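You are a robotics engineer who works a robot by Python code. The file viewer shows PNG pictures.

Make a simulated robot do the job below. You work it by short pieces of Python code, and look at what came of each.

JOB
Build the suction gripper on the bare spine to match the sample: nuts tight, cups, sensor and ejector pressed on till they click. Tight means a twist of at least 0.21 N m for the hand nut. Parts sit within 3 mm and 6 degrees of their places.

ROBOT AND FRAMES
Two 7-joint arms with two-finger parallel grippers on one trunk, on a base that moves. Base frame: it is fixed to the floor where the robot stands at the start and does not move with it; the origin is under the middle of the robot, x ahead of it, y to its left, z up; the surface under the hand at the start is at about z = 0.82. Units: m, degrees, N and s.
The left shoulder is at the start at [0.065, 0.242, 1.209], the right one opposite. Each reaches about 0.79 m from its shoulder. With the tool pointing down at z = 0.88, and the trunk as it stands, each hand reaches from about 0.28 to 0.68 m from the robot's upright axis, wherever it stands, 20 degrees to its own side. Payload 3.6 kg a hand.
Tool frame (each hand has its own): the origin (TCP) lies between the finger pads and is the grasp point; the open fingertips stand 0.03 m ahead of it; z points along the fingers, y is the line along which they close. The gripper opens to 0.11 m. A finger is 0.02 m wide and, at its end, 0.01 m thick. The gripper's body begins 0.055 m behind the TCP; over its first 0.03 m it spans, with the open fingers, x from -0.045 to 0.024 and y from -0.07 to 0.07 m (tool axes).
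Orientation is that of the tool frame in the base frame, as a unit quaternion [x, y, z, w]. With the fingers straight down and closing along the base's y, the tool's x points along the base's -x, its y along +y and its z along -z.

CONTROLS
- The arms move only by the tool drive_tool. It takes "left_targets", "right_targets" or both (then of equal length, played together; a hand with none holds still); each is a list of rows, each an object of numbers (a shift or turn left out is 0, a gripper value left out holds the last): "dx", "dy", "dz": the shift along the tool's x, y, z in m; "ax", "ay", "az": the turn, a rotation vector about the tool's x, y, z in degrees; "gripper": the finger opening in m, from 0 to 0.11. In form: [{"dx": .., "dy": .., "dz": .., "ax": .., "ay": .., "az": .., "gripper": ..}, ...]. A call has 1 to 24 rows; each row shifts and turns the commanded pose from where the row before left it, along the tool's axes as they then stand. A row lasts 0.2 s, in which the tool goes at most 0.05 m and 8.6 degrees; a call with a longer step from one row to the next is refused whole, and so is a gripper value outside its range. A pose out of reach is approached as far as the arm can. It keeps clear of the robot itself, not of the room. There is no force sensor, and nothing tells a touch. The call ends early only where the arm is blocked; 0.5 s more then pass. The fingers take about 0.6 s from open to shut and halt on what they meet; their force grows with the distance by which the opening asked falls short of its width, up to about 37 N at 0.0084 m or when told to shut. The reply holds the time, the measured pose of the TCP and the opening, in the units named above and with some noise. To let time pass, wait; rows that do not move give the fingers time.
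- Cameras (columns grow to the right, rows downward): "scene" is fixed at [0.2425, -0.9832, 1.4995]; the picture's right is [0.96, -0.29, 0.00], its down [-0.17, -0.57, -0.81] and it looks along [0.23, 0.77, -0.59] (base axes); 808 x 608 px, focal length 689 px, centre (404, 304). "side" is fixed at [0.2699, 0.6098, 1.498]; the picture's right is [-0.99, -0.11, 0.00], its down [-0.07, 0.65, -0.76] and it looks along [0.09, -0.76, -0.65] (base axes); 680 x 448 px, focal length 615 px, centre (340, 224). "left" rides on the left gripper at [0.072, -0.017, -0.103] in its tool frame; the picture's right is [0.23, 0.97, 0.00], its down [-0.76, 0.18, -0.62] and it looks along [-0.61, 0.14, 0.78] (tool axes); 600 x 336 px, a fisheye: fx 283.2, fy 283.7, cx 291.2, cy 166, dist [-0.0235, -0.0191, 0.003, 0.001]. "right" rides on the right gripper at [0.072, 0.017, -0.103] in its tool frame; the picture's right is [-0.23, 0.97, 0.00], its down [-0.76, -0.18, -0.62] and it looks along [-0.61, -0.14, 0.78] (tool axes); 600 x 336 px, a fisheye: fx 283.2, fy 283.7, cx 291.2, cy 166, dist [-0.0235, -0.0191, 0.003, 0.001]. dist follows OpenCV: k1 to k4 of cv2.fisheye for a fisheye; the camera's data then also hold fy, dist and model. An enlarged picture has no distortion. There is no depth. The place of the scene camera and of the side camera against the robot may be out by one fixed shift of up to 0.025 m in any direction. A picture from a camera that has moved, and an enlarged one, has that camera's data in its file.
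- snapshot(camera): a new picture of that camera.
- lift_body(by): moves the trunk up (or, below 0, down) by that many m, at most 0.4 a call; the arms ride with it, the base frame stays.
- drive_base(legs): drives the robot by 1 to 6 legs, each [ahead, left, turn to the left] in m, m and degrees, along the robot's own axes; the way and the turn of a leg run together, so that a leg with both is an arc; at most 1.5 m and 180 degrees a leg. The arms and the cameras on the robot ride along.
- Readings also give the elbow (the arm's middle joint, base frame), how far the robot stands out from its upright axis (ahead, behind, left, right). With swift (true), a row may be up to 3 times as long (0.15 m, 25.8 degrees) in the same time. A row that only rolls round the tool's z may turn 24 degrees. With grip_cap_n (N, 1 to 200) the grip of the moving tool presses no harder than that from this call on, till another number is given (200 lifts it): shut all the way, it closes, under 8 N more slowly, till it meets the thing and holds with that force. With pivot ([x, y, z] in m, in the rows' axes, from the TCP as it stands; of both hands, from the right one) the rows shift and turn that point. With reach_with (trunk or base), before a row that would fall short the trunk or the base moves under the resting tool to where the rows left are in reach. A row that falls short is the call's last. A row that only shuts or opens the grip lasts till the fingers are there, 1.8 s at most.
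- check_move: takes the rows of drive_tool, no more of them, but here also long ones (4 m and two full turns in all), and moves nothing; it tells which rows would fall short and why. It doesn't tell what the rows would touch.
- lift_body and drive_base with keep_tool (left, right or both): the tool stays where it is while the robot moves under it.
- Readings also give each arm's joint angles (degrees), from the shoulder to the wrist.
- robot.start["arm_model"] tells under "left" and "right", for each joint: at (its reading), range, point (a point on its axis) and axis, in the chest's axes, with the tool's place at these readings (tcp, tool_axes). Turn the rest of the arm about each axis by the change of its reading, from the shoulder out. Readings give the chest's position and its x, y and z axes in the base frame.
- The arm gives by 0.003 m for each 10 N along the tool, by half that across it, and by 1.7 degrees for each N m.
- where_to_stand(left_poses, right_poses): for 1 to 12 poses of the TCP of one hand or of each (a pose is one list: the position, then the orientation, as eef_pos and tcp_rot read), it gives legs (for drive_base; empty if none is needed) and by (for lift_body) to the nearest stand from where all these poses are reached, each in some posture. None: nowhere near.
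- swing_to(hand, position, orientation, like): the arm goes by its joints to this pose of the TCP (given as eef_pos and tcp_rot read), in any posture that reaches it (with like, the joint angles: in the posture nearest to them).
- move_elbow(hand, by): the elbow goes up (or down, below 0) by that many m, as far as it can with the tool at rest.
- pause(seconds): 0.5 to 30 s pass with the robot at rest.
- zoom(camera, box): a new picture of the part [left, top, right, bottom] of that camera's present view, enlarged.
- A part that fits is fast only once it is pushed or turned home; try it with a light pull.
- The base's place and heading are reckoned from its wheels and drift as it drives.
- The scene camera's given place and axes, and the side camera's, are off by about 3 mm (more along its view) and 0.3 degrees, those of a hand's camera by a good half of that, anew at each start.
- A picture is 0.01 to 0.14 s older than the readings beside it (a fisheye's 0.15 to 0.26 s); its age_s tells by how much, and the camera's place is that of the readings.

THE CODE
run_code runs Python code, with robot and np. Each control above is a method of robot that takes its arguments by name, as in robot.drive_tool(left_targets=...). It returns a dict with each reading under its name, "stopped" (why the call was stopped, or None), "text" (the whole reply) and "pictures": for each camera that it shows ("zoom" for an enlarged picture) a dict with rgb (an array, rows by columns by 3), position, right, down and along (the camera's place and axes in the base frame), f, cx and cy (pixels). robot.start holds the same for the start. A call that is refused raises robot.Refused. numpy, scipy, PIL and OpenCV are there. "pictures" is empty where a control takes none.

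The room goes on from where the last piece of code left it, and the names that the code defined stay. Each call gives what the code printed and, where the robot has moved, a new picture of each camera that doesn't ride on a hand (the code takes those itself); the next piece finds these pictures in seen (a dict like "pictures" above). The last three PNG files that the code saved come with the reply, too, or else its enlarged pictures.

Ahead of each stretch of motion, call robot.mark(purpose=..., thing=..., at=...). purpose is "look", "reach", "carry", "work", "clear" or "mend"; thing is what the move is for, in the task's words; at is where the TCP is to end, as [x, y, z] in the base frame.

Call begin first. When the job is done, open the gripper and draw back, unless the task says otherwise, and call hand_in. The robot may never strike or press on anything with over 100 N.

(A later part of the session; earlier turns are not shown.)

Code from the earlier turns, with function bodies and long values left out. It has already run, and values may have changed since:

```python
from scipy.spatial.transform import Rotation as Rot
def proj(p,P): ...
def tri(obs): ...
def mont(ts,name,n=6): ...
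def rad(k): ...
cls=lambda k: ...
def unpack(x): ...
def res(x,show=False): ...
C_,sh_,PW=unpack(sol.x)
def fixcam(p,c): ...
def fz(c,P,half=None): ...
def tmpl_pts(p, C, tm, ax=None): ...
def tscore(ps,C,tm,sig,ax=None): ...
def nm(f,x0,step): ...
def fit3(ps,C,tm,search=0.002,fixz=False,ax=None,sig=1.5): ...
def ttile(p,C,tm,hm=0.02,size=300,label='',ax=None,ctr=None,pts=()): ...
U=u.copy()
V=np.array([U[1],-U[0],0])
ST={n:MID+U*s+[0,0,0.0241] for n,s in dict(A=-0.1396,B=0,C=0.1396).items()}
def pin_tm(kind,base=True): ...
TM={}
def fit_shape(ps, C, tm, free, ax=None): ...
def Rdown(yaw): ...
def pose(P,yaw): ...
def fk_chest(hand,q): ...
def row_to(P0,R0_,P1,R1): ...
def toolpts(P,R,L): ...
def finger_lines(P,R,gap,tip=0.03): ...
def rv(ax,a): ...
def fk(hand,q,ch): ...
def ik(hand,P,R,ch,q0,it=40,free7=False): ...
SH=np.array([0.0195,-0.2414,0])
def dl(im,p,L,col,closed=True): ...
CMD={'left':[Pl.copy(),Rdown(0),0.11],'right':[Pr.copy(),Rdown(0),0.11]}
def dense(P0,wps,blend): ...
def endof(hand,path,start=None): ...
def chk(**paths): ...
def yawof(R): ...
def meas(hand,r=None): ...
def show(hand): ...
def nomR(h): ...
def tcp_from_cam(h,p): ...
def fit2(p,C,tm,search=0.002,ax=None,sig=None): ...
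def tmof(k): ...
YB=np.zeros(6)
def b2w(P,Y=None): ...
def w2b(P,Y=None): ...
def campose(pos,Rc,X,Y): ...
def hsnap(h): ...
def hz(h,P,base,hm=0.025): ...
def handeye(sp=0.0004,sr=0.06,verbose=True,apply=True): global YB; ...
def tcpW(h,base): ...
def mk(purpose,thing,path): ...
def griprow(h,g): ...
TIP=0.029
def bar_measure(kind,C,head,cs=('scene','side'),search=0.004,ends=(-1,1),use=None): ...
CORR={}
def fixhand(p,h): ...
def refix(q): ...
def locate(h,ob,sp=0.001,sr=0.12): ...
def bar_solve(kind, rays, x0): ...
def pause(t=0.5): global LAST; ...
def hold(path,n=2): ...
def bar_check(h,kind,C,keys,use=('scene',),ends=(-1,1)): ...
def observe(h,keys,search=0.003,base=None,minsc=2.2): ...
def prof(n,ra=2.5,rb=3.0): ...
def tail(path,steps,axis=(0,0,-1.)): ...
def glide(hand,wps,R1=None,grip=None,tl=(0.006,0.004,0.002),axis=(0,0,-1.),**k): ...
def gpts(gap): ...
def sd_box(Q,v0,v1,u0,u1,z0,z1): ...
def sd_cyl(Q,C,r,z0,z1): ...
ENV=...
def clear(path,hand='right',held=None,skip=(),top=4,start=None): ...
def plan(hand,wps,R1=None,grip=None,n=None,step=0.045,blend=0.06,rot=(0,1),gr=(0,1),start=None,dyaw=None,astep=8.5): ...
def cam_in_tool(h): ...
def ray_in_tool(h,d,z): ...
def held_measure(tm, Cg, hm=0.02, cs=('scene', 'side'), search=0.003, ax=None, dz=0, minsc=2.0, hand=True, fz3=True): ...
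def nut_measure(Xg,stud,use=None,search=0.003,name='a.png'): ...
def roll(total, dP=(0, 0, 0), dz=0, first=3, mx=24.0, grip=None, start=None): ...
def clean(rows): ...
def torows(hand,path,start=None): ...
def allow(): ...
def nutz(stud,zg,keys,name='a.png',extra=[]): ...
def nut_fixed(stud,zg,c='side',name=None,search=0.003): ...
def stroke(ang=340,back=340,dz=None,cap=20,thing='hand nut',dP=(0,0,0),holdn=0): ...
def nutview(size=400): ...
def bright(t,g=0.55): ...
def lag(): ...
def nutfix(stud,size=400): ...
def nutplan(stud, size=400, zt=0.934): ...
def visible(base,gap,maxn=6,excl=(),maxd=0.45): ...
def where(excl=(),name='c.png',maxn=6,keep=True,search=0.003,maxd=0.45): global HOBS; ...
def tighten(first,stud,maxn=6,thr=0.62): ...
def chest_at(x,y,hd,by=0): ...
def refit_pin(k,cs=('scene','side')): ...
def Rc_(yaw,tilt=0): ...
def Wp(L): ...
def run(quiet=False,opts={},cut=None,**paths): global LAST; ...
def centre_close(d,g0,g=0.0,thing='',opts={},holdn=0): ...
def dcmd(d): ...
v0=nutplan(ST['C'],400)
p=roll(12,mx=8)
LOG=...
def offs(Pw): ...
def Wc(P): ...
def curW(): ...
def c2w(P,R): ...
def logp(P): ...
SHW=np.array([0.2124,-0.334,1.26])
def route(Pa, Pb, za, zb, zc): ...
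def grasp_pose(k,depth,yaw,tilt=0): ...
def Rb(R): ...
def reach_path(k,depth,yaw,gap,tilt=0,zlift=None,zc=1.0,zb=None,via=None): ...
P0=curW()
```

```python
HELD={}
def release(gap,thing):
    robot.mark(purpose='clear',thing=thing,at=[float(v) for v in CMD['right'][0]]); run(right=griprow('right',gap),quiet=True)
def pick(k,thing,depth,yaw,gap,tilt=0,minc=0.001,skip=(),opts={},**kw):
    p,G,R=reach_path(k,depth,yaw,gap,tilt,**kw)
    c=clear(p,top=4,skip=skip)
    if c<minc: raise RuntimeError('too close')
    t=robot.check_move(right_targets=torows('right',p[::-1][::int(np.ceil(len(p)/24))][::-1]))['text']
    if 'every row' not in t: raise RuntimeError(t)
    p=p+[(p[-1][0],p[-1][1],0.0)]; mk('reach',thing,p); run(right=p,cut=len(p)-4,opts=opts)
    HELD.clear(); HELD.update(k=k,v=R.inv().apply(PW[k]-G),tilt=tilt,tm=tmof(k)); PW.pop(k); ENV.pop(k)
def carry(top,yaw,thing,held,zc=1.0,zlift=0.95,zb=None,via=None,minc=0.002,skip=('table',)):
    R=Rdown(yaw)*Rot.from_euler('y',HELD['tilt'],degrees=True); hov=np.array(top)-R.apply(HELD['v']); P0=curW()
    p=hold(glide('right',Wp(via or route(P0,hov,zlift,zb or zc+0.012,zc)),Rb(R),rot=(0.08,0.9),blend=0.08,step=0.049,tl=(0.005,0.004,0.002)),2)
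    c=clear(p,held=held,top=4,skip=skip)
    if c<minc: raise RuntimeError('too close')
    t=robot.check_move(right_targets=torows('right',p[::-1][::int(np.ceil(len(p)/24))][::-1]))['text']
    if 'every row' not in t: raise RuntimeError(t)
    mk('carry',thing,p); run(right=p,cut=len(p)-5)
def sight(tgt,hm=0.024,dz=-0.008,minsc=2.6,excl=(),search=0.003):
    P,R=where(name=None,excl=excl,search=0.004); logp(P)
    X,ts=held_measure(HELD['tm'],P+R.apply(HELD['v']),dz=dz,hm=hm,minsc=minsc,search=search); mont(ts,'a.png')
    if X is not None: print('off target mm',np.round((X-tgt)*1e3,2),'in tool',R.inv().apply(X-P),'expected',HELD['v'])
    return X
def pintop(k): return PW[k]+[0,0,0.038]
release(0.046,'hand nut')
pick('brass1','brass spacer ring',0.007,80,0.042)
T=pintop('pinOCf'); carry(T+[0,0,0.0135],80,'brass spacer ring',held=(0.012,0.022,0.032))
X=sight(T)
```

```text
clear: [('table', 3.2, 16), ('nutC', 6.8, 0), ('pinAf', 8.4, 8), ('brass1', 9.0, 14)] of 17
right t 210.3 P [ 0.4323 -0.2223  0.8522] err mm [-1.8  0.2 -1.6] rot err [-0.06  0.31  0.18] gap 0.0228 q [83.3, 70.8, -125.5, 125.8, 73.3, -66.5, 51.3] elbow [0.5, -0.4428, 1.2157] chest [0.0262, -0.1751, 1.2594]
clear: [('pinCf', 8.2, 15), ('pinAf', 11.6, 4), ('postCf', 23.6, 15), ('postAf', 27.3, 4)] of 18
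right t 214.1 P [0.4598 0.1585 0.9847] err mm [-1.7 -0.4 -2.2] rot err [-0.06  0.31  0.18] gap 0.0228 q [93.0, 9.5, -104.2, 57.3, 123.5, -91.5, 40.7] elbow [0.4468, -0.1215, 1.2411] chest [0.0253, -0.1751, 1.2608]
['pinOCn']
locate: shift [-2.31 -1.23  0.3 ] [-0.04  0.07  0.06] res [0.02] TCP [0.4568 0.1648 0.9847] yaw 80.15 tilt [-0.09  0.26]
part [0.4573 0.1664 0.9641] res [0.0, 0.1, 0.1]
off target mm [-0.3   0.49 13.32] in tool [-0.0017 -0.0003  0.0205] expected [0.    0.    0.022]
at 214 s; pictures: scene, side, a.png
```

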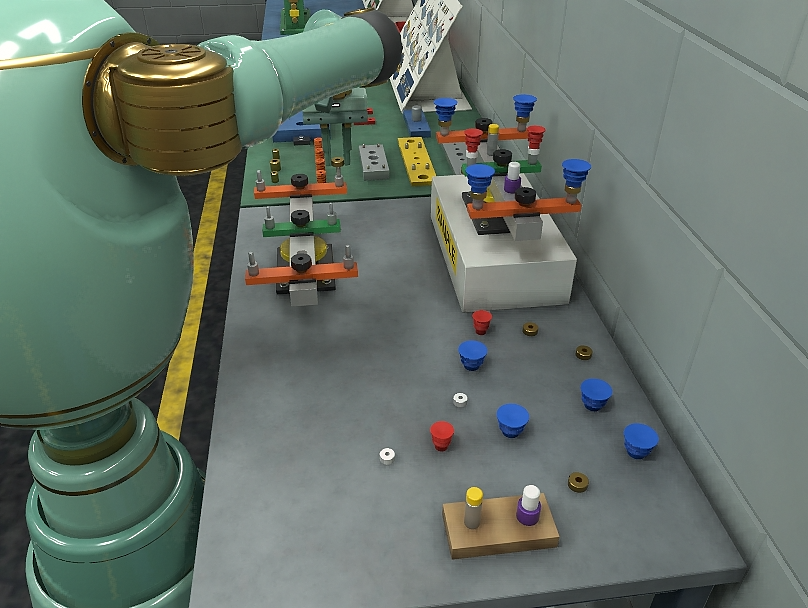

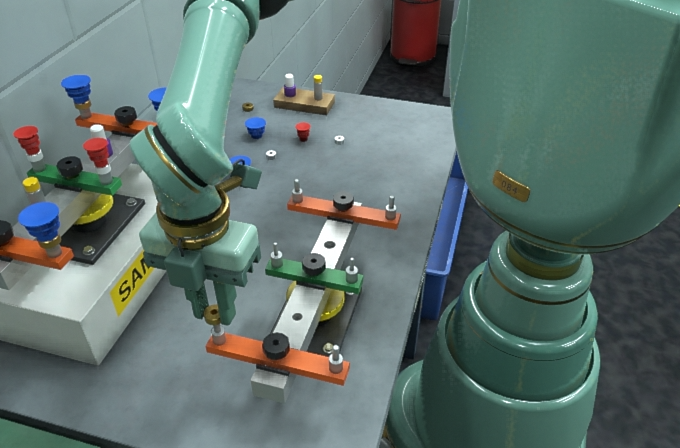

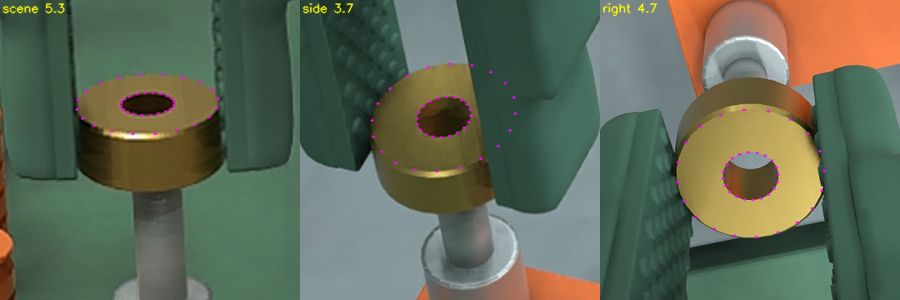

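```python
LOG.append((np.array([0.4341,-0.2225,0.8538]),np.array([0.4353,-0.2145,0.8314])-Rdown(80).apply([-0.0017,0,0.0205])))
def track(Xg,hm=0.024,dz=-0.008,search=0.003,minsc=2.4,axis_xy=None):
    X,ts=held_measure(HELD['tm'],Xg,dz=dz,hm=hm,minsc=minsc,search=search,hand=False)
    if X is None:
        P,R=where(name=None,search=0.004,keep=False); X,ts=held_measure(HELD['tm'],Xg,dz=dz,hm=hm,minsc=minsc,search=search)
    return X,ts
def thread_on(X,T,bottom,engage,thing,**kw):
    # X: the part's top centre, bottom: its length down to the mouth, T: the pin's tip (or the hole's mouth)
    R0_=CMD['right'][1]
    if np.linalg.norm((T-X)[:2])>0.0016:
        d=dcmd(T-X); P0=CMD['right'][0]; dz=min(0,-(X[2]-bottom-T[2]-0.0018))
        p=hold([(P0+[d[0]*.5,d[1]*.5,dz*.3],R0_,None),(P0+[d[0]*.85,d[1]*.85,dz*.6],R0_,None),(P0+[d[0]*.9,d[1]*.9,dz],R0_,None)],1)
        mk('carry',thing,p); run(right=p,quiet=True); X,ts=track(np.r_[T[:2],X[2]+dz],**kw); print('after shift',np.round((X-T)*1e3,2))
        if np.linalg.norm((T-X)[:2])>0.002: mont(ts,'a.png'); raise RuntimeError('still off')
    d=dcmd(T-X)*0.85; P0=CMD['right'][0]; dz=-(X[2]-bottom-T[2]+engage)
    p=hold([(P0+[d[0]*.8,d[1]*.8,dz*.12],R0_,None),(P0+[d[0],d[1],dz*.35],R0_,None),(P0+[d[0],d[1],dz*.68],R0_,None),(P0+[d[0],d[1],dz],R0_,None)],1)
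    mk('carry',thing,p); run(right=p,quiet=True); X2,ts=track(np.r_[T[:2],X[2]+dz+0.001],**kw); mont(ts,'a.png')
    e=T[2]-(X2[2]-bottom); print('engaged mm %.2f'%(e*1e3),'off',np.round((X2-T)[:2]*1e3,2)); return X2,e
def lower(X,T,ztop,thing,extra=0.0,n=4,**kw):
    d=dcmd(T-X)*0.8; P0=CMD['right'][0]; dz=ztop-X[2]-extra
    p=plan('right',[P0+[d[0],d[1],dz*0.25],P0+[d[0],d[1],dz]],n=n,blend=0.001); mk('carry',thing,p); run(right=p,quiet=True)
def ring_in(X,k,thing):
    T=pintop(k); X,e=thread_on(X,T,0.010,0.004,thing)
    if e<0.002: raise RuntimeError('not on')
    lower(X,T,0.9408,thing,extra=0.0001)
    X,ts=track(np.r_[T[:2],0.941]); mont(ts,'a.png'); print('ring top above seat mm %.2f'%((X[2]-0.9408)*1e3))
    ENV['ring'+k]=('c',T,0.012,0.931,0.941); return X
X=ring_in(X,'pinOCf','brass spacer ring')
```

```text
part [0.4578 0.1662 0.9567] res [0.1, 0.1]
engaged mm 4.09 off [0.14 0.24]
part None res None
['pinOCn']
locate: shift [-0.81 -0.38  0.3 ] [-0.01  0.04  0.03] res [0.01] TCP [0.4576 0.164  0.9628] yaw 80.08 tilt [-0.01  0.27]
part [0.4579 0.1661 0.9417] res [0.2, 0.2]
ring top above seat mm 0.94
at 216 s; pictures: scene, side, a.png
```

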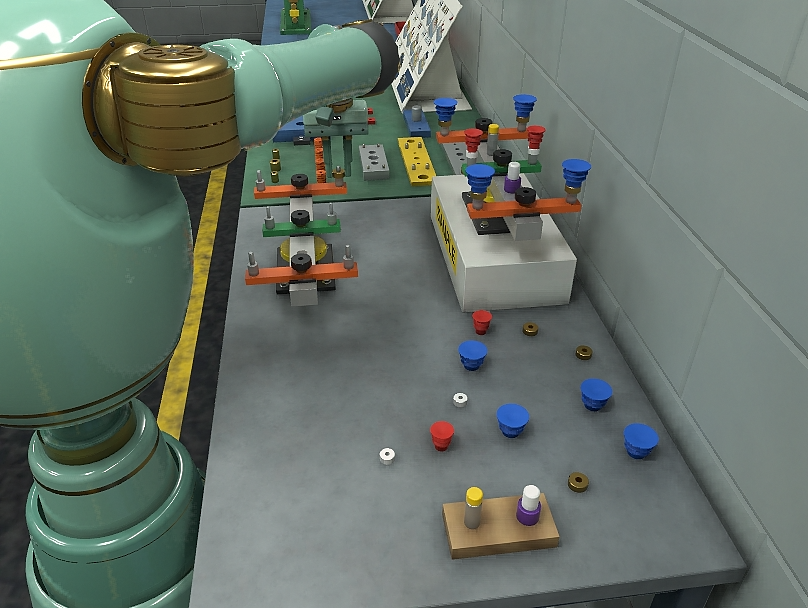

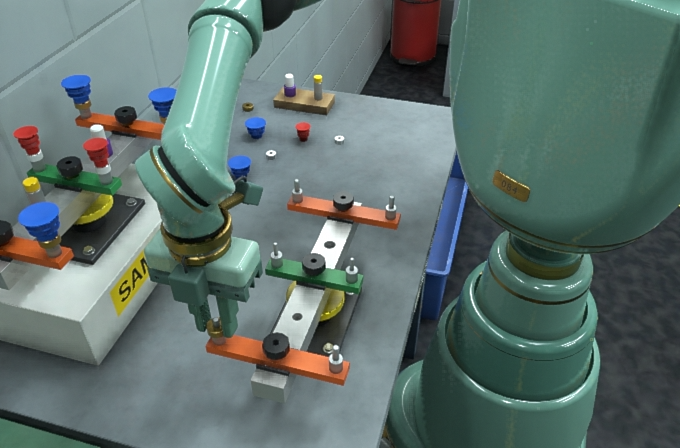

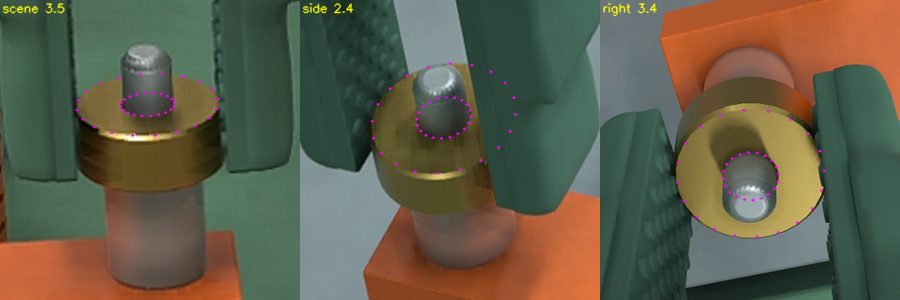

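```python
TM['pinXO']=[('c',0.028,0.0113,(-130,130)),('y',0.030,0.035,0.0039),('c',0.038,0.0024),('y',0.020,0.026,0.0119)]
TM['pinXG']=[('c',0.028,0.0094,(-130,130)),('y',0.030,0.035,0.0029),('c',0.038,0.0014),('y',0.020,0.026,0.0099)]
PINS={k:PW[k].copy() for k in PW if k.startswith('pin')}
def pintop(k): return PINS[k]+[0,0,0.038]
def ringed(k): PW['pinX'+k[3:]]=PW.pop(k)
ringed('pinOCf')
_pick=pick
def pick(k,*a,**kw):
    Q=PW[k].copy(); _pick(k,*a,**kw); HELD.update(cmd=CMD['right'][0].copy(),Q=Q,R=c2w(*CMD['right'][:2])[1])
def sight(tgt,hm=0.024,dz=-0.008,minsc=2.6,excl=(),search=0.003):
    P,R=where(name=None,excl=excl,search=0.004); logp(P)
    X,ts=held_measure(HELD['tm'],P+R.apply(HELD['v']),dz=dz,hm=hm,minsc=minsc,search=search); mont(ts,'a.png')
    if X is not None:
        v=R.inv().apply(X-P); print('off target mm',np.round((X-tgt)*1e3,2),'in tool',v,'expected',HELD['v']); HELD['vm']=v
        if 'cmd' in HELD:
            c=HELD.pop('cmd'); Pp=b2w(c)+offs(b2w(c)); dv=v-HELD['v']; dv[1]=0; LOG.append((c,Pp-HELD['R'].apply(dv)))
    return X
def ring_in(X,k,thing):
    T=pintop(k); X,e=thread_on(X,T,0.010,0.004,thing)
    if e<0.002: raise RuntimeError('not on')
    lower(X,T,0.9408,thing,extra=0.0006)
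    X,ts=track(np.r_[T[:2],0.941],minsc=2.0); mont(ts,'a.png'); print('ring top above seat mm %.2f'%((X[2]-0.9408)*1e3))
    ENV['ring'+k]=('c',T,0.012,0.931,0.941); ringed(k); return X
release(0.04,'brass spacer ring')
pick('brass4','brass spacer ring',0.007,80,0.04,zlift=1.01,zc=1.005)
T=pintop('pinOCn'); carry(T+[0,0,0.0135],80,'brass spacer ring',held=(0.012,0.022,0.032),zlift=0.97,zc=1.01)
X=sight(T)
```

```text
clear: [('samplecupAn', -0.8, 8), ('table', 3.2, 22), ('ringpinOCf', 7.9, 0), ('brass4', 8.0, 20)] of 23
Traceback (most recent call last):
  File "code79", line 26, in <module>
    pick('brass4','brass spacer ring',0.007,80,0.04,zlift=1.01,zc=1.005)
    ~~~~^^^^^^^^^^^^^^^^^^^^^^^^^^^^^^^^^^^^^^^^^^^^^^^^^^^^^^^^^^^^^^^^
  File "code79", line 10, in pick
    Q=PW[k].copy(); _pick(k,*a,**kw); HELD.update(cmd=CMD['right'][0].copy(),Q=Q,R=c2w(*CMD['right'][:2])[1])
                    ~~~~~^^^^^^^^^^^
  File "code77", line 8, in pick
    if c<minc: raise RuntimeError('too close')
               ^^^^^^^^^^^^^^^^^^^^^^^^^^^^^^^
RuntimeError: too close
at 218 s; pictures: scene, side
```

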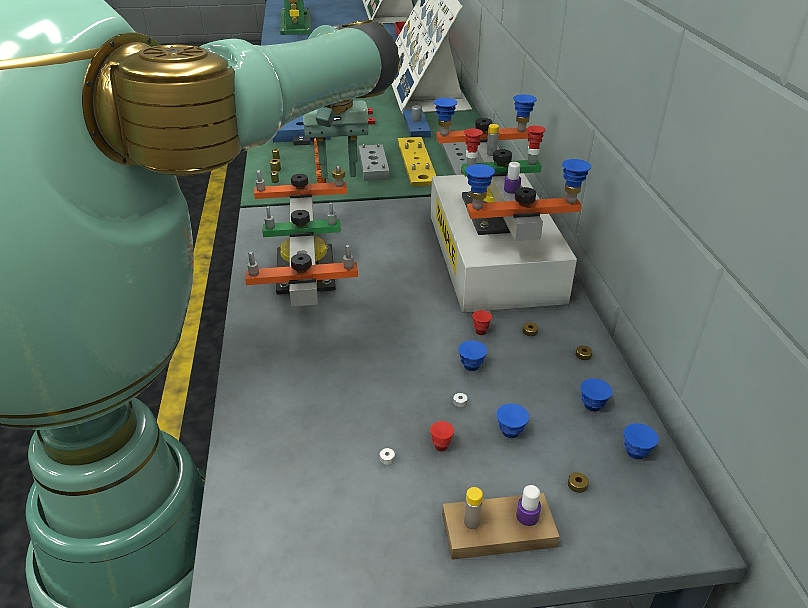

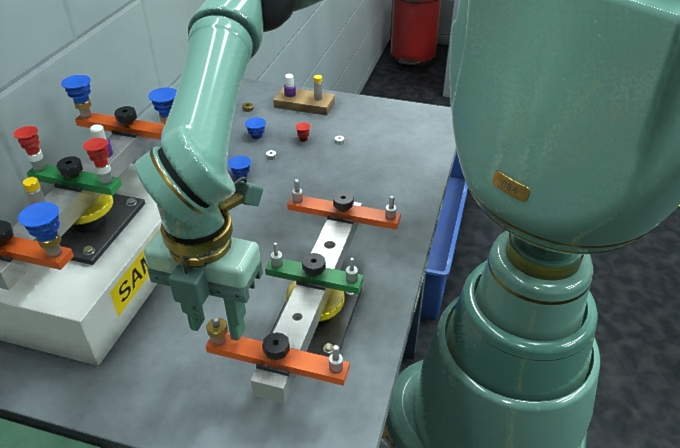

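```python
def route(Pa,Pb,za,zb,zc):
    A=np.r_[Pa[:2],za]; B=np.r_[Pb[:2],zb]; d=(B-A)[:2]; ua,ub=A@U,B@U; M=None
    if (ua+0.1)*(ub+0.1)<0:
        t=(-0.1-ua)/(ub-ua); v=(A+(B-A)*t)@V
        if v>0.475: M=(V*0.475-U*(0.1 if min(ua,ub)<-0.25 else 0.11))[:2]
    if M is None:
        t=np.clip(((SHW[:2]-A[:2])@d)/(d@d),0.25,0.75); M=A[:2]+t*d; r=np.linalg.norm(M-SHW[:2])
        if r<0.275: M=SHW[:2]+(M-SHW[:2])/r*0.275
    return [A,np.r_[M,zc],B,np.array(Pb)]
pick('brass4','brass spacer ring',0.007,80,0.04,zlift=1.01,zc=1.005)
T=pintop('pinOCn'); carry(T+[0,0,0.0135],80,'brass spacer ring',held=(0.012,0.022,0.032),zlift=0.97,zc=1.01)
X=sight(T)
```

```text
clear: [('table', 3.2, 22), ('ringpinOCf', 7.9, 0), ('brass4', 8.0, 20), ('postCf', 12.6, 0)] of 23
right t 222.8 P [ 0.5869 -0.5353  0.8515] err mm [-1.2 -1.  -3. ] rot err [-0.06  0.31  0.18] gap 0.0229 q [120.4, 117.2, -140.7, 86.3, 99.6, -73.1, -36.6] elbow [0.345, -0.6042, 1.1807] chest [0.0257, -0.1754, 1.2582]
clear: [('pinCn', 8.2, 23), ('postCn', 23.6, 23), ('block', 23.9, 0), ('pinAf', 28.9, 12)] of 26
right t 228.6 P [0.3194 0.1845 0.9852] err mm [-1.2 -0.  -1.9] rot err [-0.06  0.31  0.18] gap 0.0229 q [93.2, -0.8, -103.6, 67.3, 121.0, -91.6, 61.3] elbow [0.405, -0.0849, 1.2422] chest [0.0253, -0.1746, 1.2588]
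['holeS', 'pinXOCf']
locate: shift [-1.42 -1.47  0.55] [-0.03  0.01 -0.05] res [0.05 0.04] TCP [0.316  0.1888 0.9867] yaw 80.08 tilt [-0.12  0.25]
part [0.3169 0.1908 0.9644] res [0.4, 0.3, 0.4]
off target mm [ 0.69  1.21 13.59] in tool [-0.0021 -0.0007  0.0223] expected [0.    0.    0.022]
at 229 s; pictures: scene, side, a.png
```

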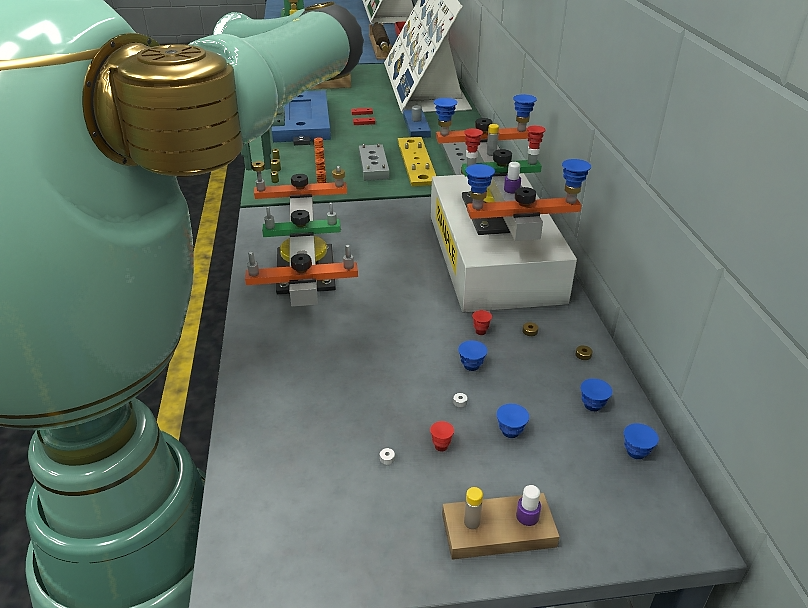

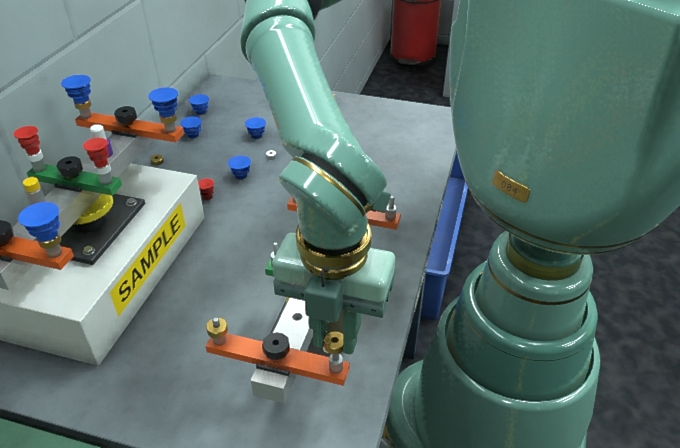

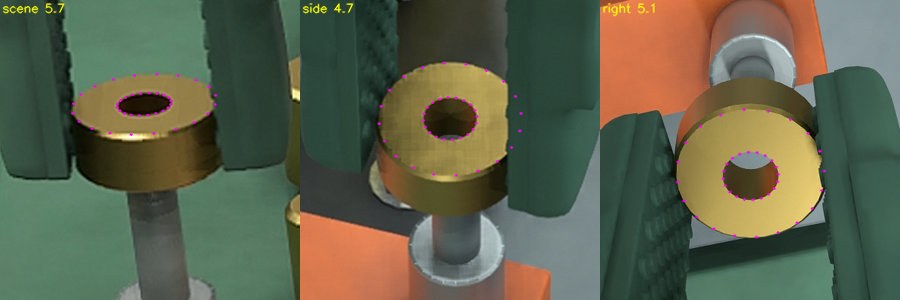

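```python
def held_measure(tm,Cg,hm=0.02,cs=('scene','side'),search=0.003,ax=None,dz=0,minsc=2.0,hand=True):
    rays=[];ts=[];sc=[]
    for c in list(cs)+(['right'] if hand else []):
        ctr=Cg+[0,0,dz]; p=hz('right',ctr,hsnap('right'),hm*1.2) if c=='right' else fz(c,ctr)
        X,s=fit2(p,Cg,tm,search,ax); ts.append(ttile(p,X,tm,hm=hm,size=260,label='%s %.1f'%(c,s),ctr=X+[0,0,dz],ax=ax))
        if s>minsc: rays.append((p,*proj(p,X))); sc.append((c,s))
    if len(rays)==3:
        X,e=tri(rays[:2])
        if max(e)<0.25 and min(sc[0][1],sc[1][1])>3: print('part',X,'res',float(e[0]),'(with hand',np.round((tri(rays)[0]-X)*1e3,2),')'); return X,ts
    X,e=tri(rays) if len(rays)>1 else (None,None); print('part',X,'res',[float(v) for v in e] if e else None,[c for c,s in sc]); return X,ts
X,_=track(X)
X=ring_in(X,'pinOCn','brass spacer ring')
assert X[2]<0.943
release(0.038,'brass spacer ring')
pick('white1','white spacer ring',0.0068,80,0.038,zlift=1.01,zc=1.005)
T=pintop('pinGBf'); carry(T+[0,0,0.0135],80,'white spacer ring',held=(0.010,0.022,0.032),zlift=0.97,zc=1.005)
X=sight(T)
```

```text
part [0.317  0.1903 0.9642] res [0.0, 0.0] ['scene', 'side']
part [0.3162 0.1899 0.957 ] res [0.0, 0.0] ['scene', 'side']
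engaged mm 3.76 off [-0.    0.32]
part [0.3165 0.1894 0.941 ] res [0.0, 0.0] ['scene', 'side']
ring top above seat mm 0.24
clear: [('table', 3.2, 19), ('ringpinOCn', 6.5, 0), ('white1', 9.0, 17), ('postCn', 11.8, 0)] of 20
right t 236.3 P [ 0.5037 -0.359   0.8531] err mm [-0.7 -1.6 -1.7] rot err [-0.06  0.31  0.18] gap 0.0175 q [85.3, 94.8, -127.8, 116.5, 80.3, -56.5, 12.1] elbow [0.4287, -0.5546, 1.2425] chest [0.0255, -0.1757, 1.2638]
clear: [('pinBf', 6.4, 15), ('postBf', 23.3, 15), ('nutB', 27.9, 15), ('pinAf', 28.8, 8)] of 18
right t 240.1 P [0.4167 0.0245 0.9849] err mm [-0.7 -0.7 -2.7] rot err [0.09 0.13 0.27] gap 0.0175 q [90.0, 34.7, -99.0, 103.5, 111.7, -95.0, 64.6] elbow [0.5122, -0.2437, 1.2352] chest [0.0243, -0.1754, 1.2617]
['pinGBn', 'holeS']
locate: shift [-0.87 -0.09 -0.43] [-0.09  0.08 -0.09] res [0.09 0.09] TCP [0.4148 0.0315 0.9841] yaw 80.03 tilt [0.07 0.17]
part [0.4148 0.0318 0.9624] res 0.0 (with hand [ 0.08 -0.03  0.01] )
off target mm [-0.2   0.69 11.87] in tool [-0.0002  0.0001  0.0217] expected [0.     0.     0.0222]
at 240 s; pictures: scene, side, a.png
```

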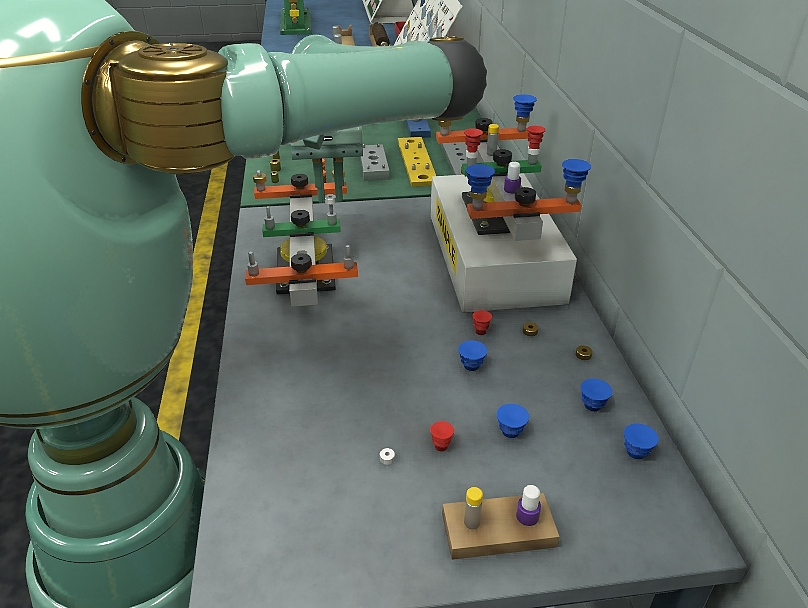

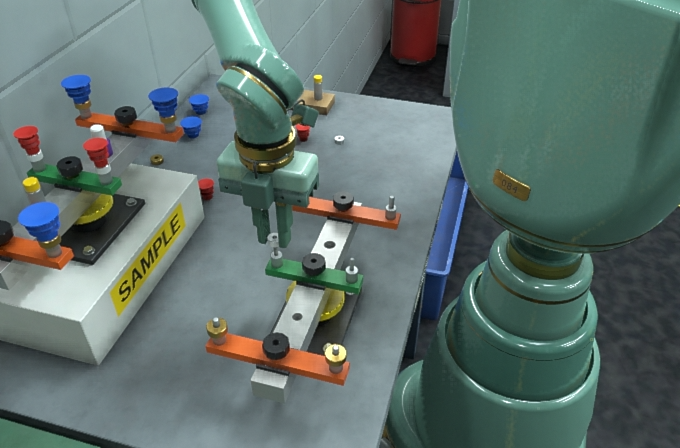

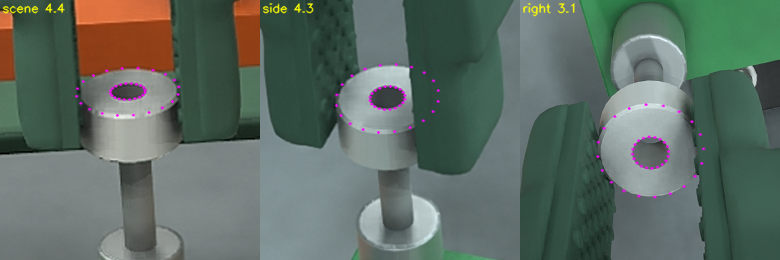

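```python
X=ring_in(X,'pinGBf','white spacer ring')
assert X[2]<0.943
release(0.036,'white spacer ring')
P0=curW(); G,_=grasp_pose('white2',0.0068,80)
pick('white2','white spacer ring',0.0068,80,0.036,via=[np.r_[P0[:2],1.012],[0.46,-0.2,1.0],[0.43,-0.37,0.93],G+[0.002,0.002,0.05],G])
T=pintop('pinGBn'); P0=curW(); hov=T+[0,0,0.0145]-Rdown(80).apply(HELD['v'])
carry(T+[0,0,0.0145],80,'white spacer ring',held=(0.010,0.022,0.032),via=[P0+[0.002,0.002,0.045],[0.43,-0.34,0.95],[0.41,-0.15,1.015],np.r_[hov[:2],1.02],hov])
X=sight(T)
```

```text
part [0.4146 0.0313 0.9575] res [0.0, 0.0] ['scene', 'side']
engaged mm 3.01 off [-0.31  0.17]
part [0.4154 0.031  0.9408] res [0.2, 0.2] ['scene', 'side']
ring top above seat mm -0.01
clear: [('table', 3.2, 16), ('ringpinGBf', 5.6, 0), ('nutB', 7.8, 0), ('white2', 8.0, 14)] of 17
right t 247.1 P [ 0.3782 -0.4249  0.8526] err mm [-1.8 -1.5 -2. ] rot err [0.09 0.13 0.18] gap 0.0173 q [69.0, 108.0, -132.5, 134.0, 47.9, -47.8, 27.7] elbow [0.3761, -0.5971, 1.2763] chest [0.0242, -0.1757, 1.2618]
clear: [('pinBn', 7.0, 17), ('postBn', 24.5, 17), ('nutB', 28.3, 17), ('red2', 29.7, 0)] of 20
Traceback (most recent call last):
  File "code82", line 8, in <module>
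    carry(T+[0,0,0.0145],80,'white spacer ring',held=(0.010,0.022,0.032),via=[P0+[0.002,0.002,0.045],[0.43,-0.34,0.95],[0.41,-0.15,1.015],np.r_[hov[:2],1.02],hov])
    ~~~~~^^^^^^^^^^^^^^^^^^^^^^^^^^^^^^^^^^^^^^^^^^^^^^^^^^^^^^^^^^^^^^^^^^^^^^^^^^^^^^^^^^^^^^^^^^^^^^^^^^^^^^^^^^^^^^^^^^^^^^^^^^^^^^^^^^^^^^^^^^^^^^^^^^^^^^^^^^
  File "code77", line 19, in carry
    if 'every row' not in t: raise RuntimeError(t)
                             ^^^^^^^^^^^^^^^^^^^^^
RuntimeError: right hand would fall short: row 5, 6, 7, 8, 9, 10, 11, 12 (row 5: joint 4 at its end (1 is at the shoulder); short by 0.033 m and 0.0 degrees; another posture of the arm reaches the last pose; with reach_with the robot looks for a place from which the rows are in reach)
at 247 s; pictures: scene, side, a.png
```

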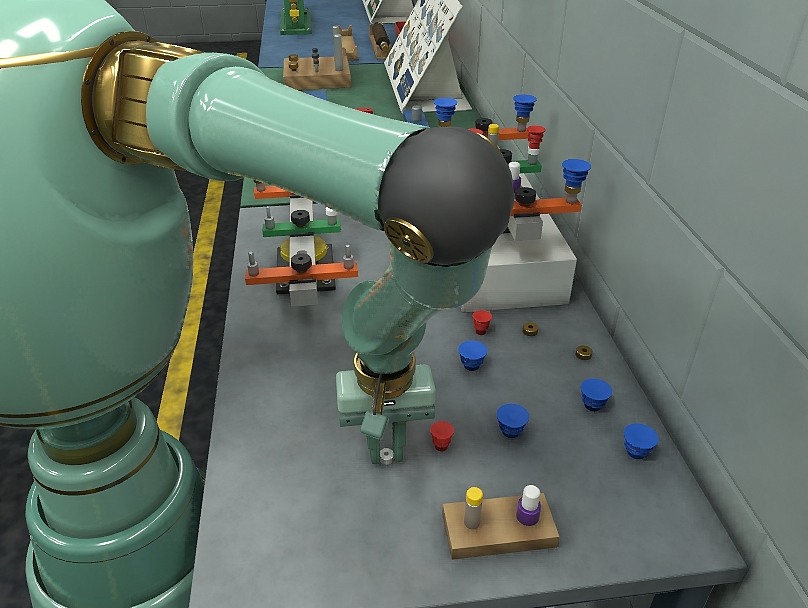

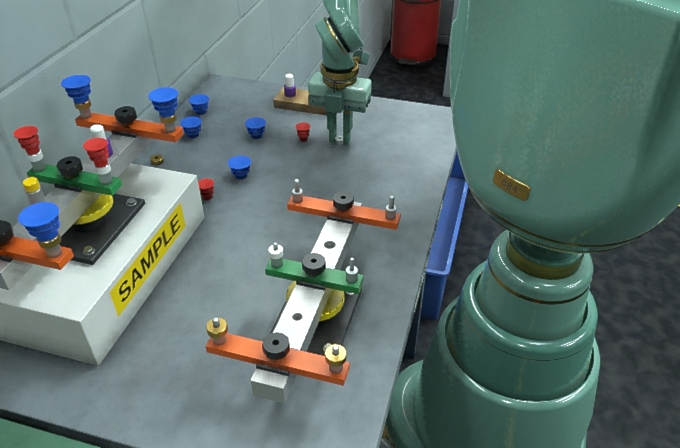

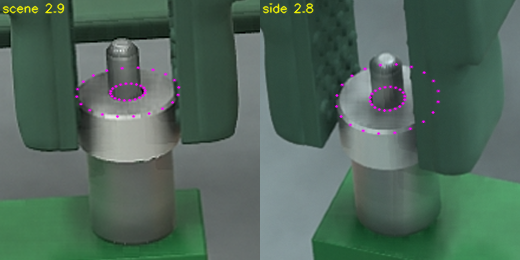

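```python
carry(T+[0,0,0.0145],80,'white spacer ring',held=(0.010,0.022,0.032),via=[P0+[0.004,0.002,0.04],[0.47,-0.36,0.925],[0.46,-0.17,1.015],np.r_[hov[:2],1.02],hov])
X=sight(T)
```

```text
clear: [('pinBn', 7.0, 18), ('red2', 20.0, 2), ('postBn', 24.5, 18), ('nutB', 28.3, 18)] of 21
right t 251.4 P [0.3156 0.0422 0.986 ] err mm [ 0.1 -1.  -3.1] rot err [0.01 0.22 0.18] gap 0.0173 q [82.0, 23.9, -90.6, 109.6, 110.8, -107.2, 86.4] elbow [0.486, -0.1923, 1.1908] chest [0.0257, -0.1756, 1.2598]
['pinXGBf']
locate: shift [-0.22 -0.12 -0.2 ] [-0.01  0.02 -0.  ] res [0.] TCP [0.3137 0.0468 0.9858] yaw 79.97 tilt [0.1 0.1]
part [0.3139 0.047  0.964 ] res 0.1 (with hand [0.04 0.18 0.07] )
off target mm [ 1.06 -1.01 13.24] in tool [-0.0002 -0.0002  0.0218] expected [0.     0.     0.0222]
at 251 s; pictures: scene, side, a.png
```

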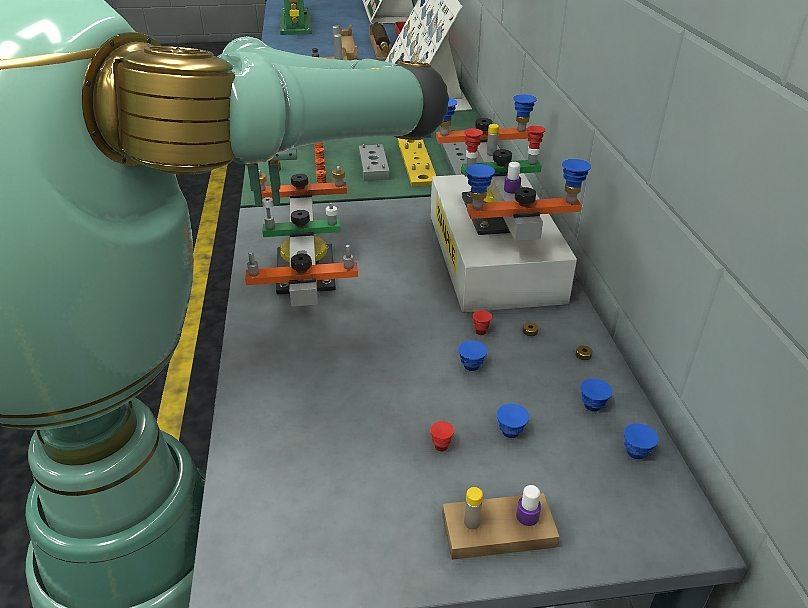

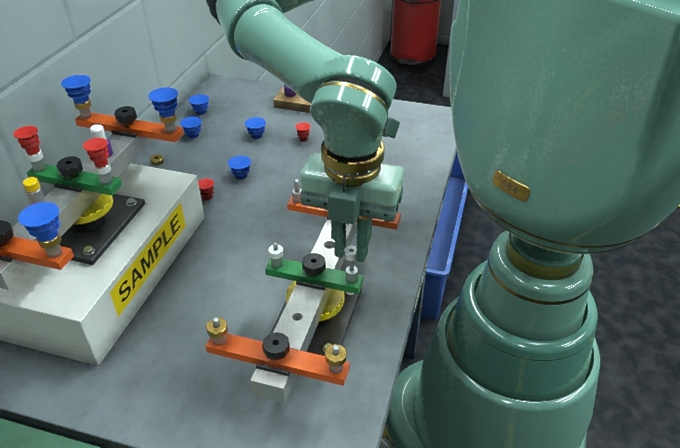

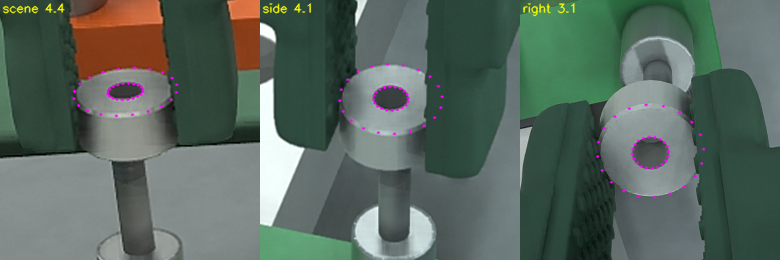

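```python
X=ring_in(X,'pinGBn','white spacer ring')
assert X[2]<0.943
release(0.038,'white spacer ring')
def VU(v,u,z): return V*v+U*u+[0,0,z]
P0=curW(); G,R=grasp_pose('brass2',0.0058,80,-10); up=R.apply([0,0,-1])
pick('brass2','brass spacer ring',0.0058,80,0.04,tilt=-10,via=[np.r_[P0[:2],1.02],VU(0.47,-0.15,1.0),G+up*0.085+VU(-0.02,-0.035,0),G+up*0.03,G],minc=0.002)
T=pintop('pinOAf'); P0=curW(); hov=T+[0,0,0.0145]-R.apply(HELD['v'])
carry(T+[0,0,0.0145],80,'brass spacer ring',held=(0.012,0.022,0.032),via=[P0+up*0.06+VU(0,-0.01,0),VU(0.58,-0.19,0.96),hov+VU(0.01,-0.025,0.045),hov])
X=sight(T)
```

```text
part [0.313  0.0485 0.9582] res [0.1, 0.1] ['scene', 'side']
engaged mm 2.60 off [0.2 0.5]
part [0.3128 0.0487 0.9411] res [0.0, 0.0] ['scene', 'side']
ring top above seat mm 0.25
clear: [('table', 2.6, 18), ('nutB', 5.8, 0), ('ringpinGBn', 6.5, 0), ('brass2', 8.0, 17)] of 19
right t 258.9 P [ 0.6657 -0.2489  0.8523] err mm [ 0.7  0.2 -3.5] rot err [ 0.19  0.08 -0.02] gap 0.0232 q [63.3, 72.7, -90.8, 79.0, 107.3, -56.9, -14.4] elbow [0.4893, -0.4613, 1.1968] chest [0.0261, -0.1754, 1.2619]
clear: [('pinAf', 7.5, 14), ('postAf', 23.5, 14), ('samplespine', 23.9, 0), ('red1', 33.4, 0)] of 17
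right t 262.4 P [ 0.4097 -0.1204  0.9886] err mm [-0.4 -0.4 -2.3] rot err [0.27 0.15 0.07] gap 0.0229 q [72.2, 66.6, -84.3, 137.3, 94.4, -93.5, 66.1] elbow [0.5059, -0.4252, 1.2072] chest [0.0261, -0.1753, 1.2617]
['pinOAn', 'holeE', 'red1']
locate: shift [-1.17  0.58  0.48] [ 0.01 -0.15  0.05] res [0.13 0.2  0.04] TCP [ 0.4091 -0.1128  0.9882] yaw 79.94 tilt [10.05 -1.82]
part [ 0.4103 -0.1088  0.967 ] res 0.0 (with hand [-0.08  0.1   0.02] )
off target mm [-0.39  0.36 16.24] in tool [-0.0004 -0.0005  0.0217] expected [-0.001  -0.      0.0233]
at 262 s; pictures: scene, side, a.png
```

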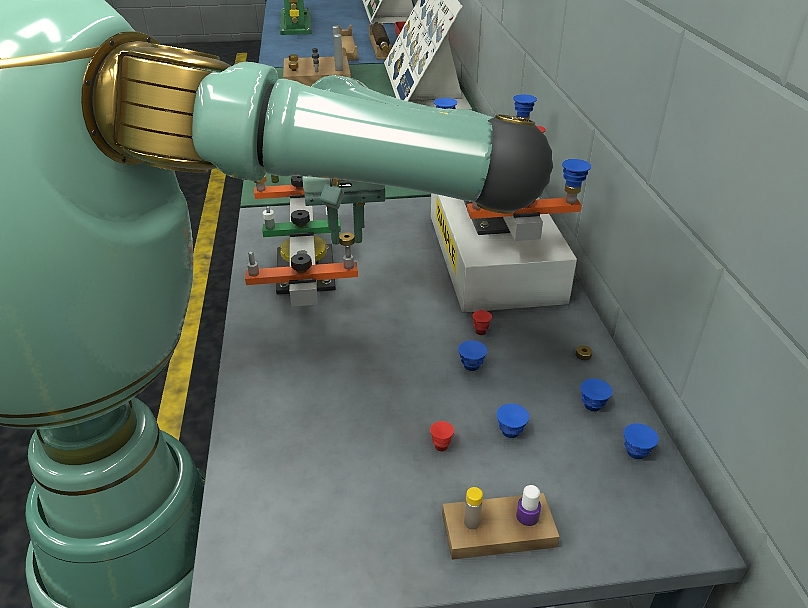

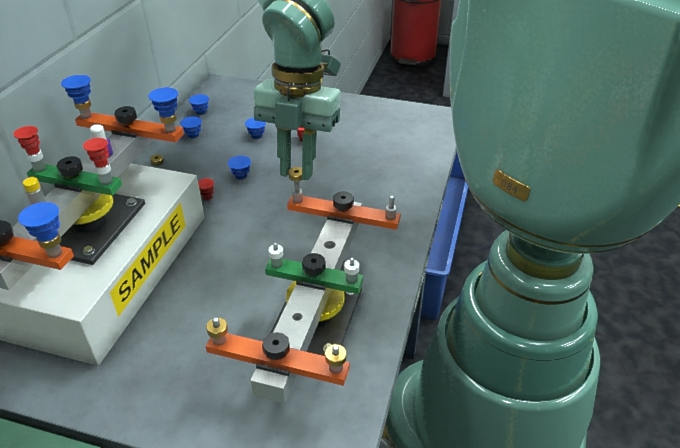

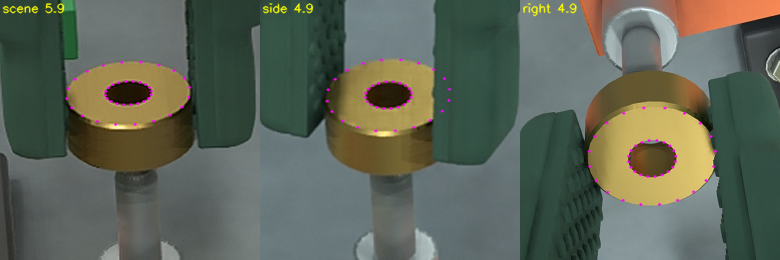

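```python
X=ring_in(X,'pinOAf','brass spacer ring')
assert X[2]<0.943
release(0.04,'brass spacer ring')
P0=curW(); G,R=grasp_pose('brass3',0.006,5,-5); up=R.apply([0,0,-1])
pick('brass3','brass spacer ring',0.006,5,0.04,tilt=-5,via=[np.r_[P0[:2],1.005],VU(0.56,-0.2,0.98),G+up*0.07+VU(-0.015,-0.015,0),G+up*0.03,G],minc=0.002)
T=pintop('pinOAn'); P0=curW(); R=Rdown(70)*Rot.from_euler('y',-5,degrees=True); hov=T+[0,0,0.014]-R.apply(HELD['v'])
carry(T+[0,0,0.014],70,'brass spacer ring',held=(0.012,0.022,0.032),via=[P0+up*0.06+VU(-0.005,-0.005,0),VU(0.55,-0.18,0.99),VU(0.40,-0.05,1.015),hov+VU(0.005,0.012,0.03),hov])
X=sight(T)
```

```text
part [ 0.4112 -0.109   0.9567] res [0.0, 0.0] ['scene', 'side']
engaged mm 4.04 off [0.47 0.12]
part [ 0.4109 -0.1094  0.9413] res [0.1, 0.1] ['scene', 'side']
ring top above seat mm 0.47
clear: [('table', 3.3, 17), ('ringpinOAf', 7.4, 0), ('brass3', 8.0, 15), ('postAf', 11.8, 0)] of 18
right t 269.8 P [ 0.7145 -0.3216  0.8539] err mm [ 0.  -0.9 -2.6] rot err [-0.07  0.01 -0.03] gap 0.0224 q [61.8, 72.4, -88.4, 67.6, 106.0, -63.6, 55.1] elbow [0.4904, -0.4591, 1.1912] chest [0.0261, -0.1755, 1.2621]
clear: [('pinAn', 8.3, 17), ('wall', 23.3, 0), ('postAn', 24.0, 17), ('pinAf', 31.7, 10)] of 20
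Traceback (most recent call last):
  File "code85", line 8, in <module>
    carry(T+[0,0,0.014],70,'brass spacer ring',held=(0.012,0.022,0.032),via=[P0+up*0.06+VU(-0.005,-0.005,0),VU(0.55,-0.18,0.99),VU(0.40,-0.05,1.015),hov+VU(0.005,0.012,0.03),hov])
    ~~~~~^^^^^^^^^^^^^^^^^^^^^^^^^^^^^^^^^^^^^^^^^^^^^^^^^^^^^^^^^^^^^^^^^^^^^^^^^^^^^^^^^^^^^^^^^^^^^^^^^^^^^^^^^^^^^^^^^^^^^^^^^^^^^^^^^^^^^^^^^^^^^^^^^^^^^^^^^^^^^^^^^^^^^^^^^^
  File "code77", line 19, in carry
    if 'every row' not in t: raise RuntimeError(t)
                             ^^^^^^^^^^^^^^^^^^^^^
RuntimeError: right hand would fall short: row 15 (row 15: joint 4 at its end (1 is at the shoulder); short by 0.009 m and 0.0 degrees; the last pose is in reach with the trunk moved by 0.05 m; with reach_with the robot looks for a place from which the rows are in reach)
at 270 s; pictures: scene, side, a.png
```

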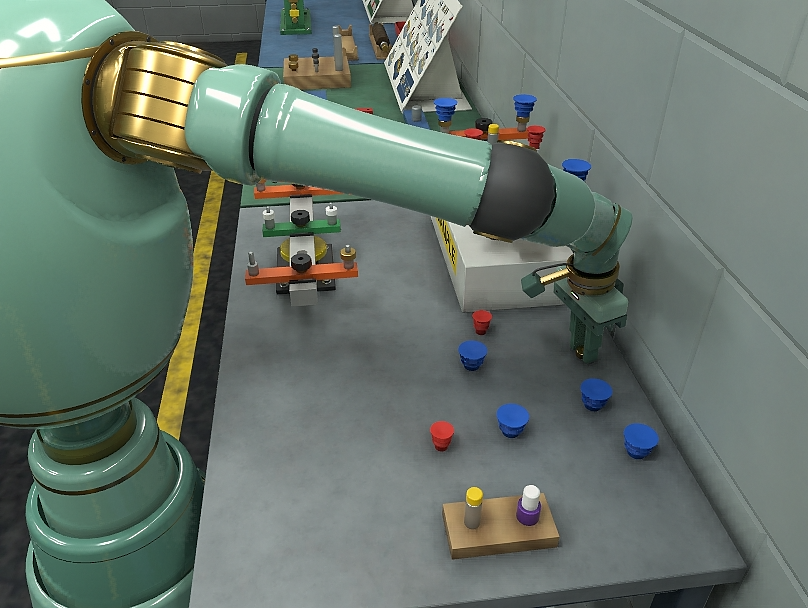

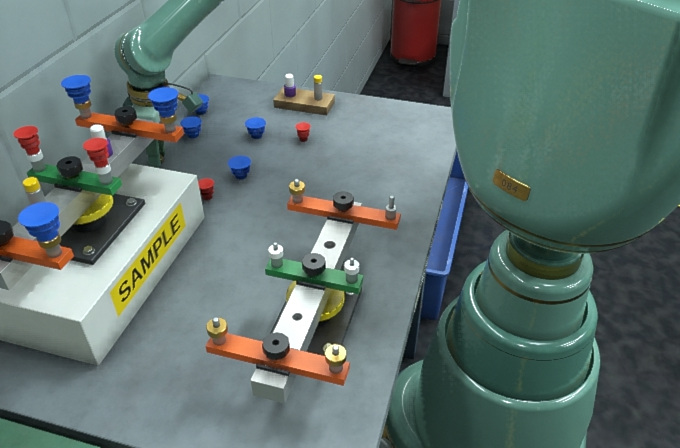

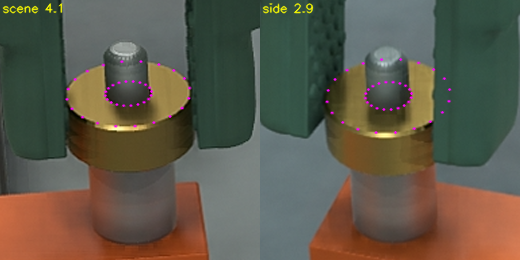

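```python
robot.mark(purpose='carry',thing='brass spacer ring',at=[float(v) for v in CMD['right'][0]+[0,0,0.04]])
P_a=meas('right')[0]; LAST=robot.lift_body(by=0.04); print(LAST['stopped'],meas('right')[0]-P_a,LAST['chest position'],LAST['chest axes'])
for h in CMD: CMD[h][0]=CMD[h][0]+[0,0,0.04]
show('right'); ch=(np.array(LAST['chest position']),np.array(LAST['chest axes']).T); SHW=b2w(ch[1]@SH+ch[0]); print(SHW)
P0=curW(); R=Rdown(80)*Rot.from_euler('y',-5,degrees=True); hov=T+[0,0,0.014]-R.apply(HELD['v'])
carry(T+[0,0,0.014],80,'brass spacer ring',held=(0.012,0.022,0.032),via=[P0+VU(-0.03,-0.01,0.03),VU(0.55,-0.18,0.99),VU(0.40,-0.05,1.015),hov+VU(0.005,0.012,0.03),hov])
X=sight(T)
```

```text
None [-0.0011 -0.0003  0.0393] [0.0196, -0.1813, 1.3017] [[0.6968, 0.7143, -0.0649], [-0.7158, 0.6983, 0.0002], [0.0455, 0.0463, 0.9979]]
right t 270.8 P [ 0.7134 -0.3219  0.8932] err mm [-1.1 -1.2 -3.3] rot err [-0.07  0.12 -0.03] gap 0.0224 q [40.5, 68.5, -56.9, 65.3, 98.4, -74.1, 56.7] elbow [0.4726, -0.4648, 1.1985] chest [0.0196, -0.1813, 1.3017]
[ 0.2096 -0.3308  1.3006]
clear: [('pinAn', 8.3, 17), ('postAn', 24.0, 17), ('wall', 24.4, 0), ('pinAf', 31.7, 9)] of 20
right t 274.9 P [ 0.2689 -0.0946  0.9862] err mm [-0.5 -2.2 -3.9] rot err [ 0.14  0.11 -0.16] gap 0.0224 q [51.0, 38.1, -78.7, 139.4, 95.4, -125.7, 103.8] elbow [0.4635, -0.3126, 1.1263] chest [0.0192, -0.181, 1.3013]
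['pinXOAf']
locate: shift [0.57 0.03 0.59] [ 0.01 -0.05 -0.01] res [0.01] TCP [ 0.2695 -0.0892  0.9869] yaw 79.71 tilt [ 5.06 -0.89]
part [ 0.2696 -0.0851  0.9643] res 0.0 (with hand [0.32 0.04 0.13] )
off target mm [ 0.38  0.55 13.45] in tool [-0.0021  0.0007  0.023 ] expected [-0.0005 -0.      0.023 ]
at 275 s; pictures: scene, side, a.png
```

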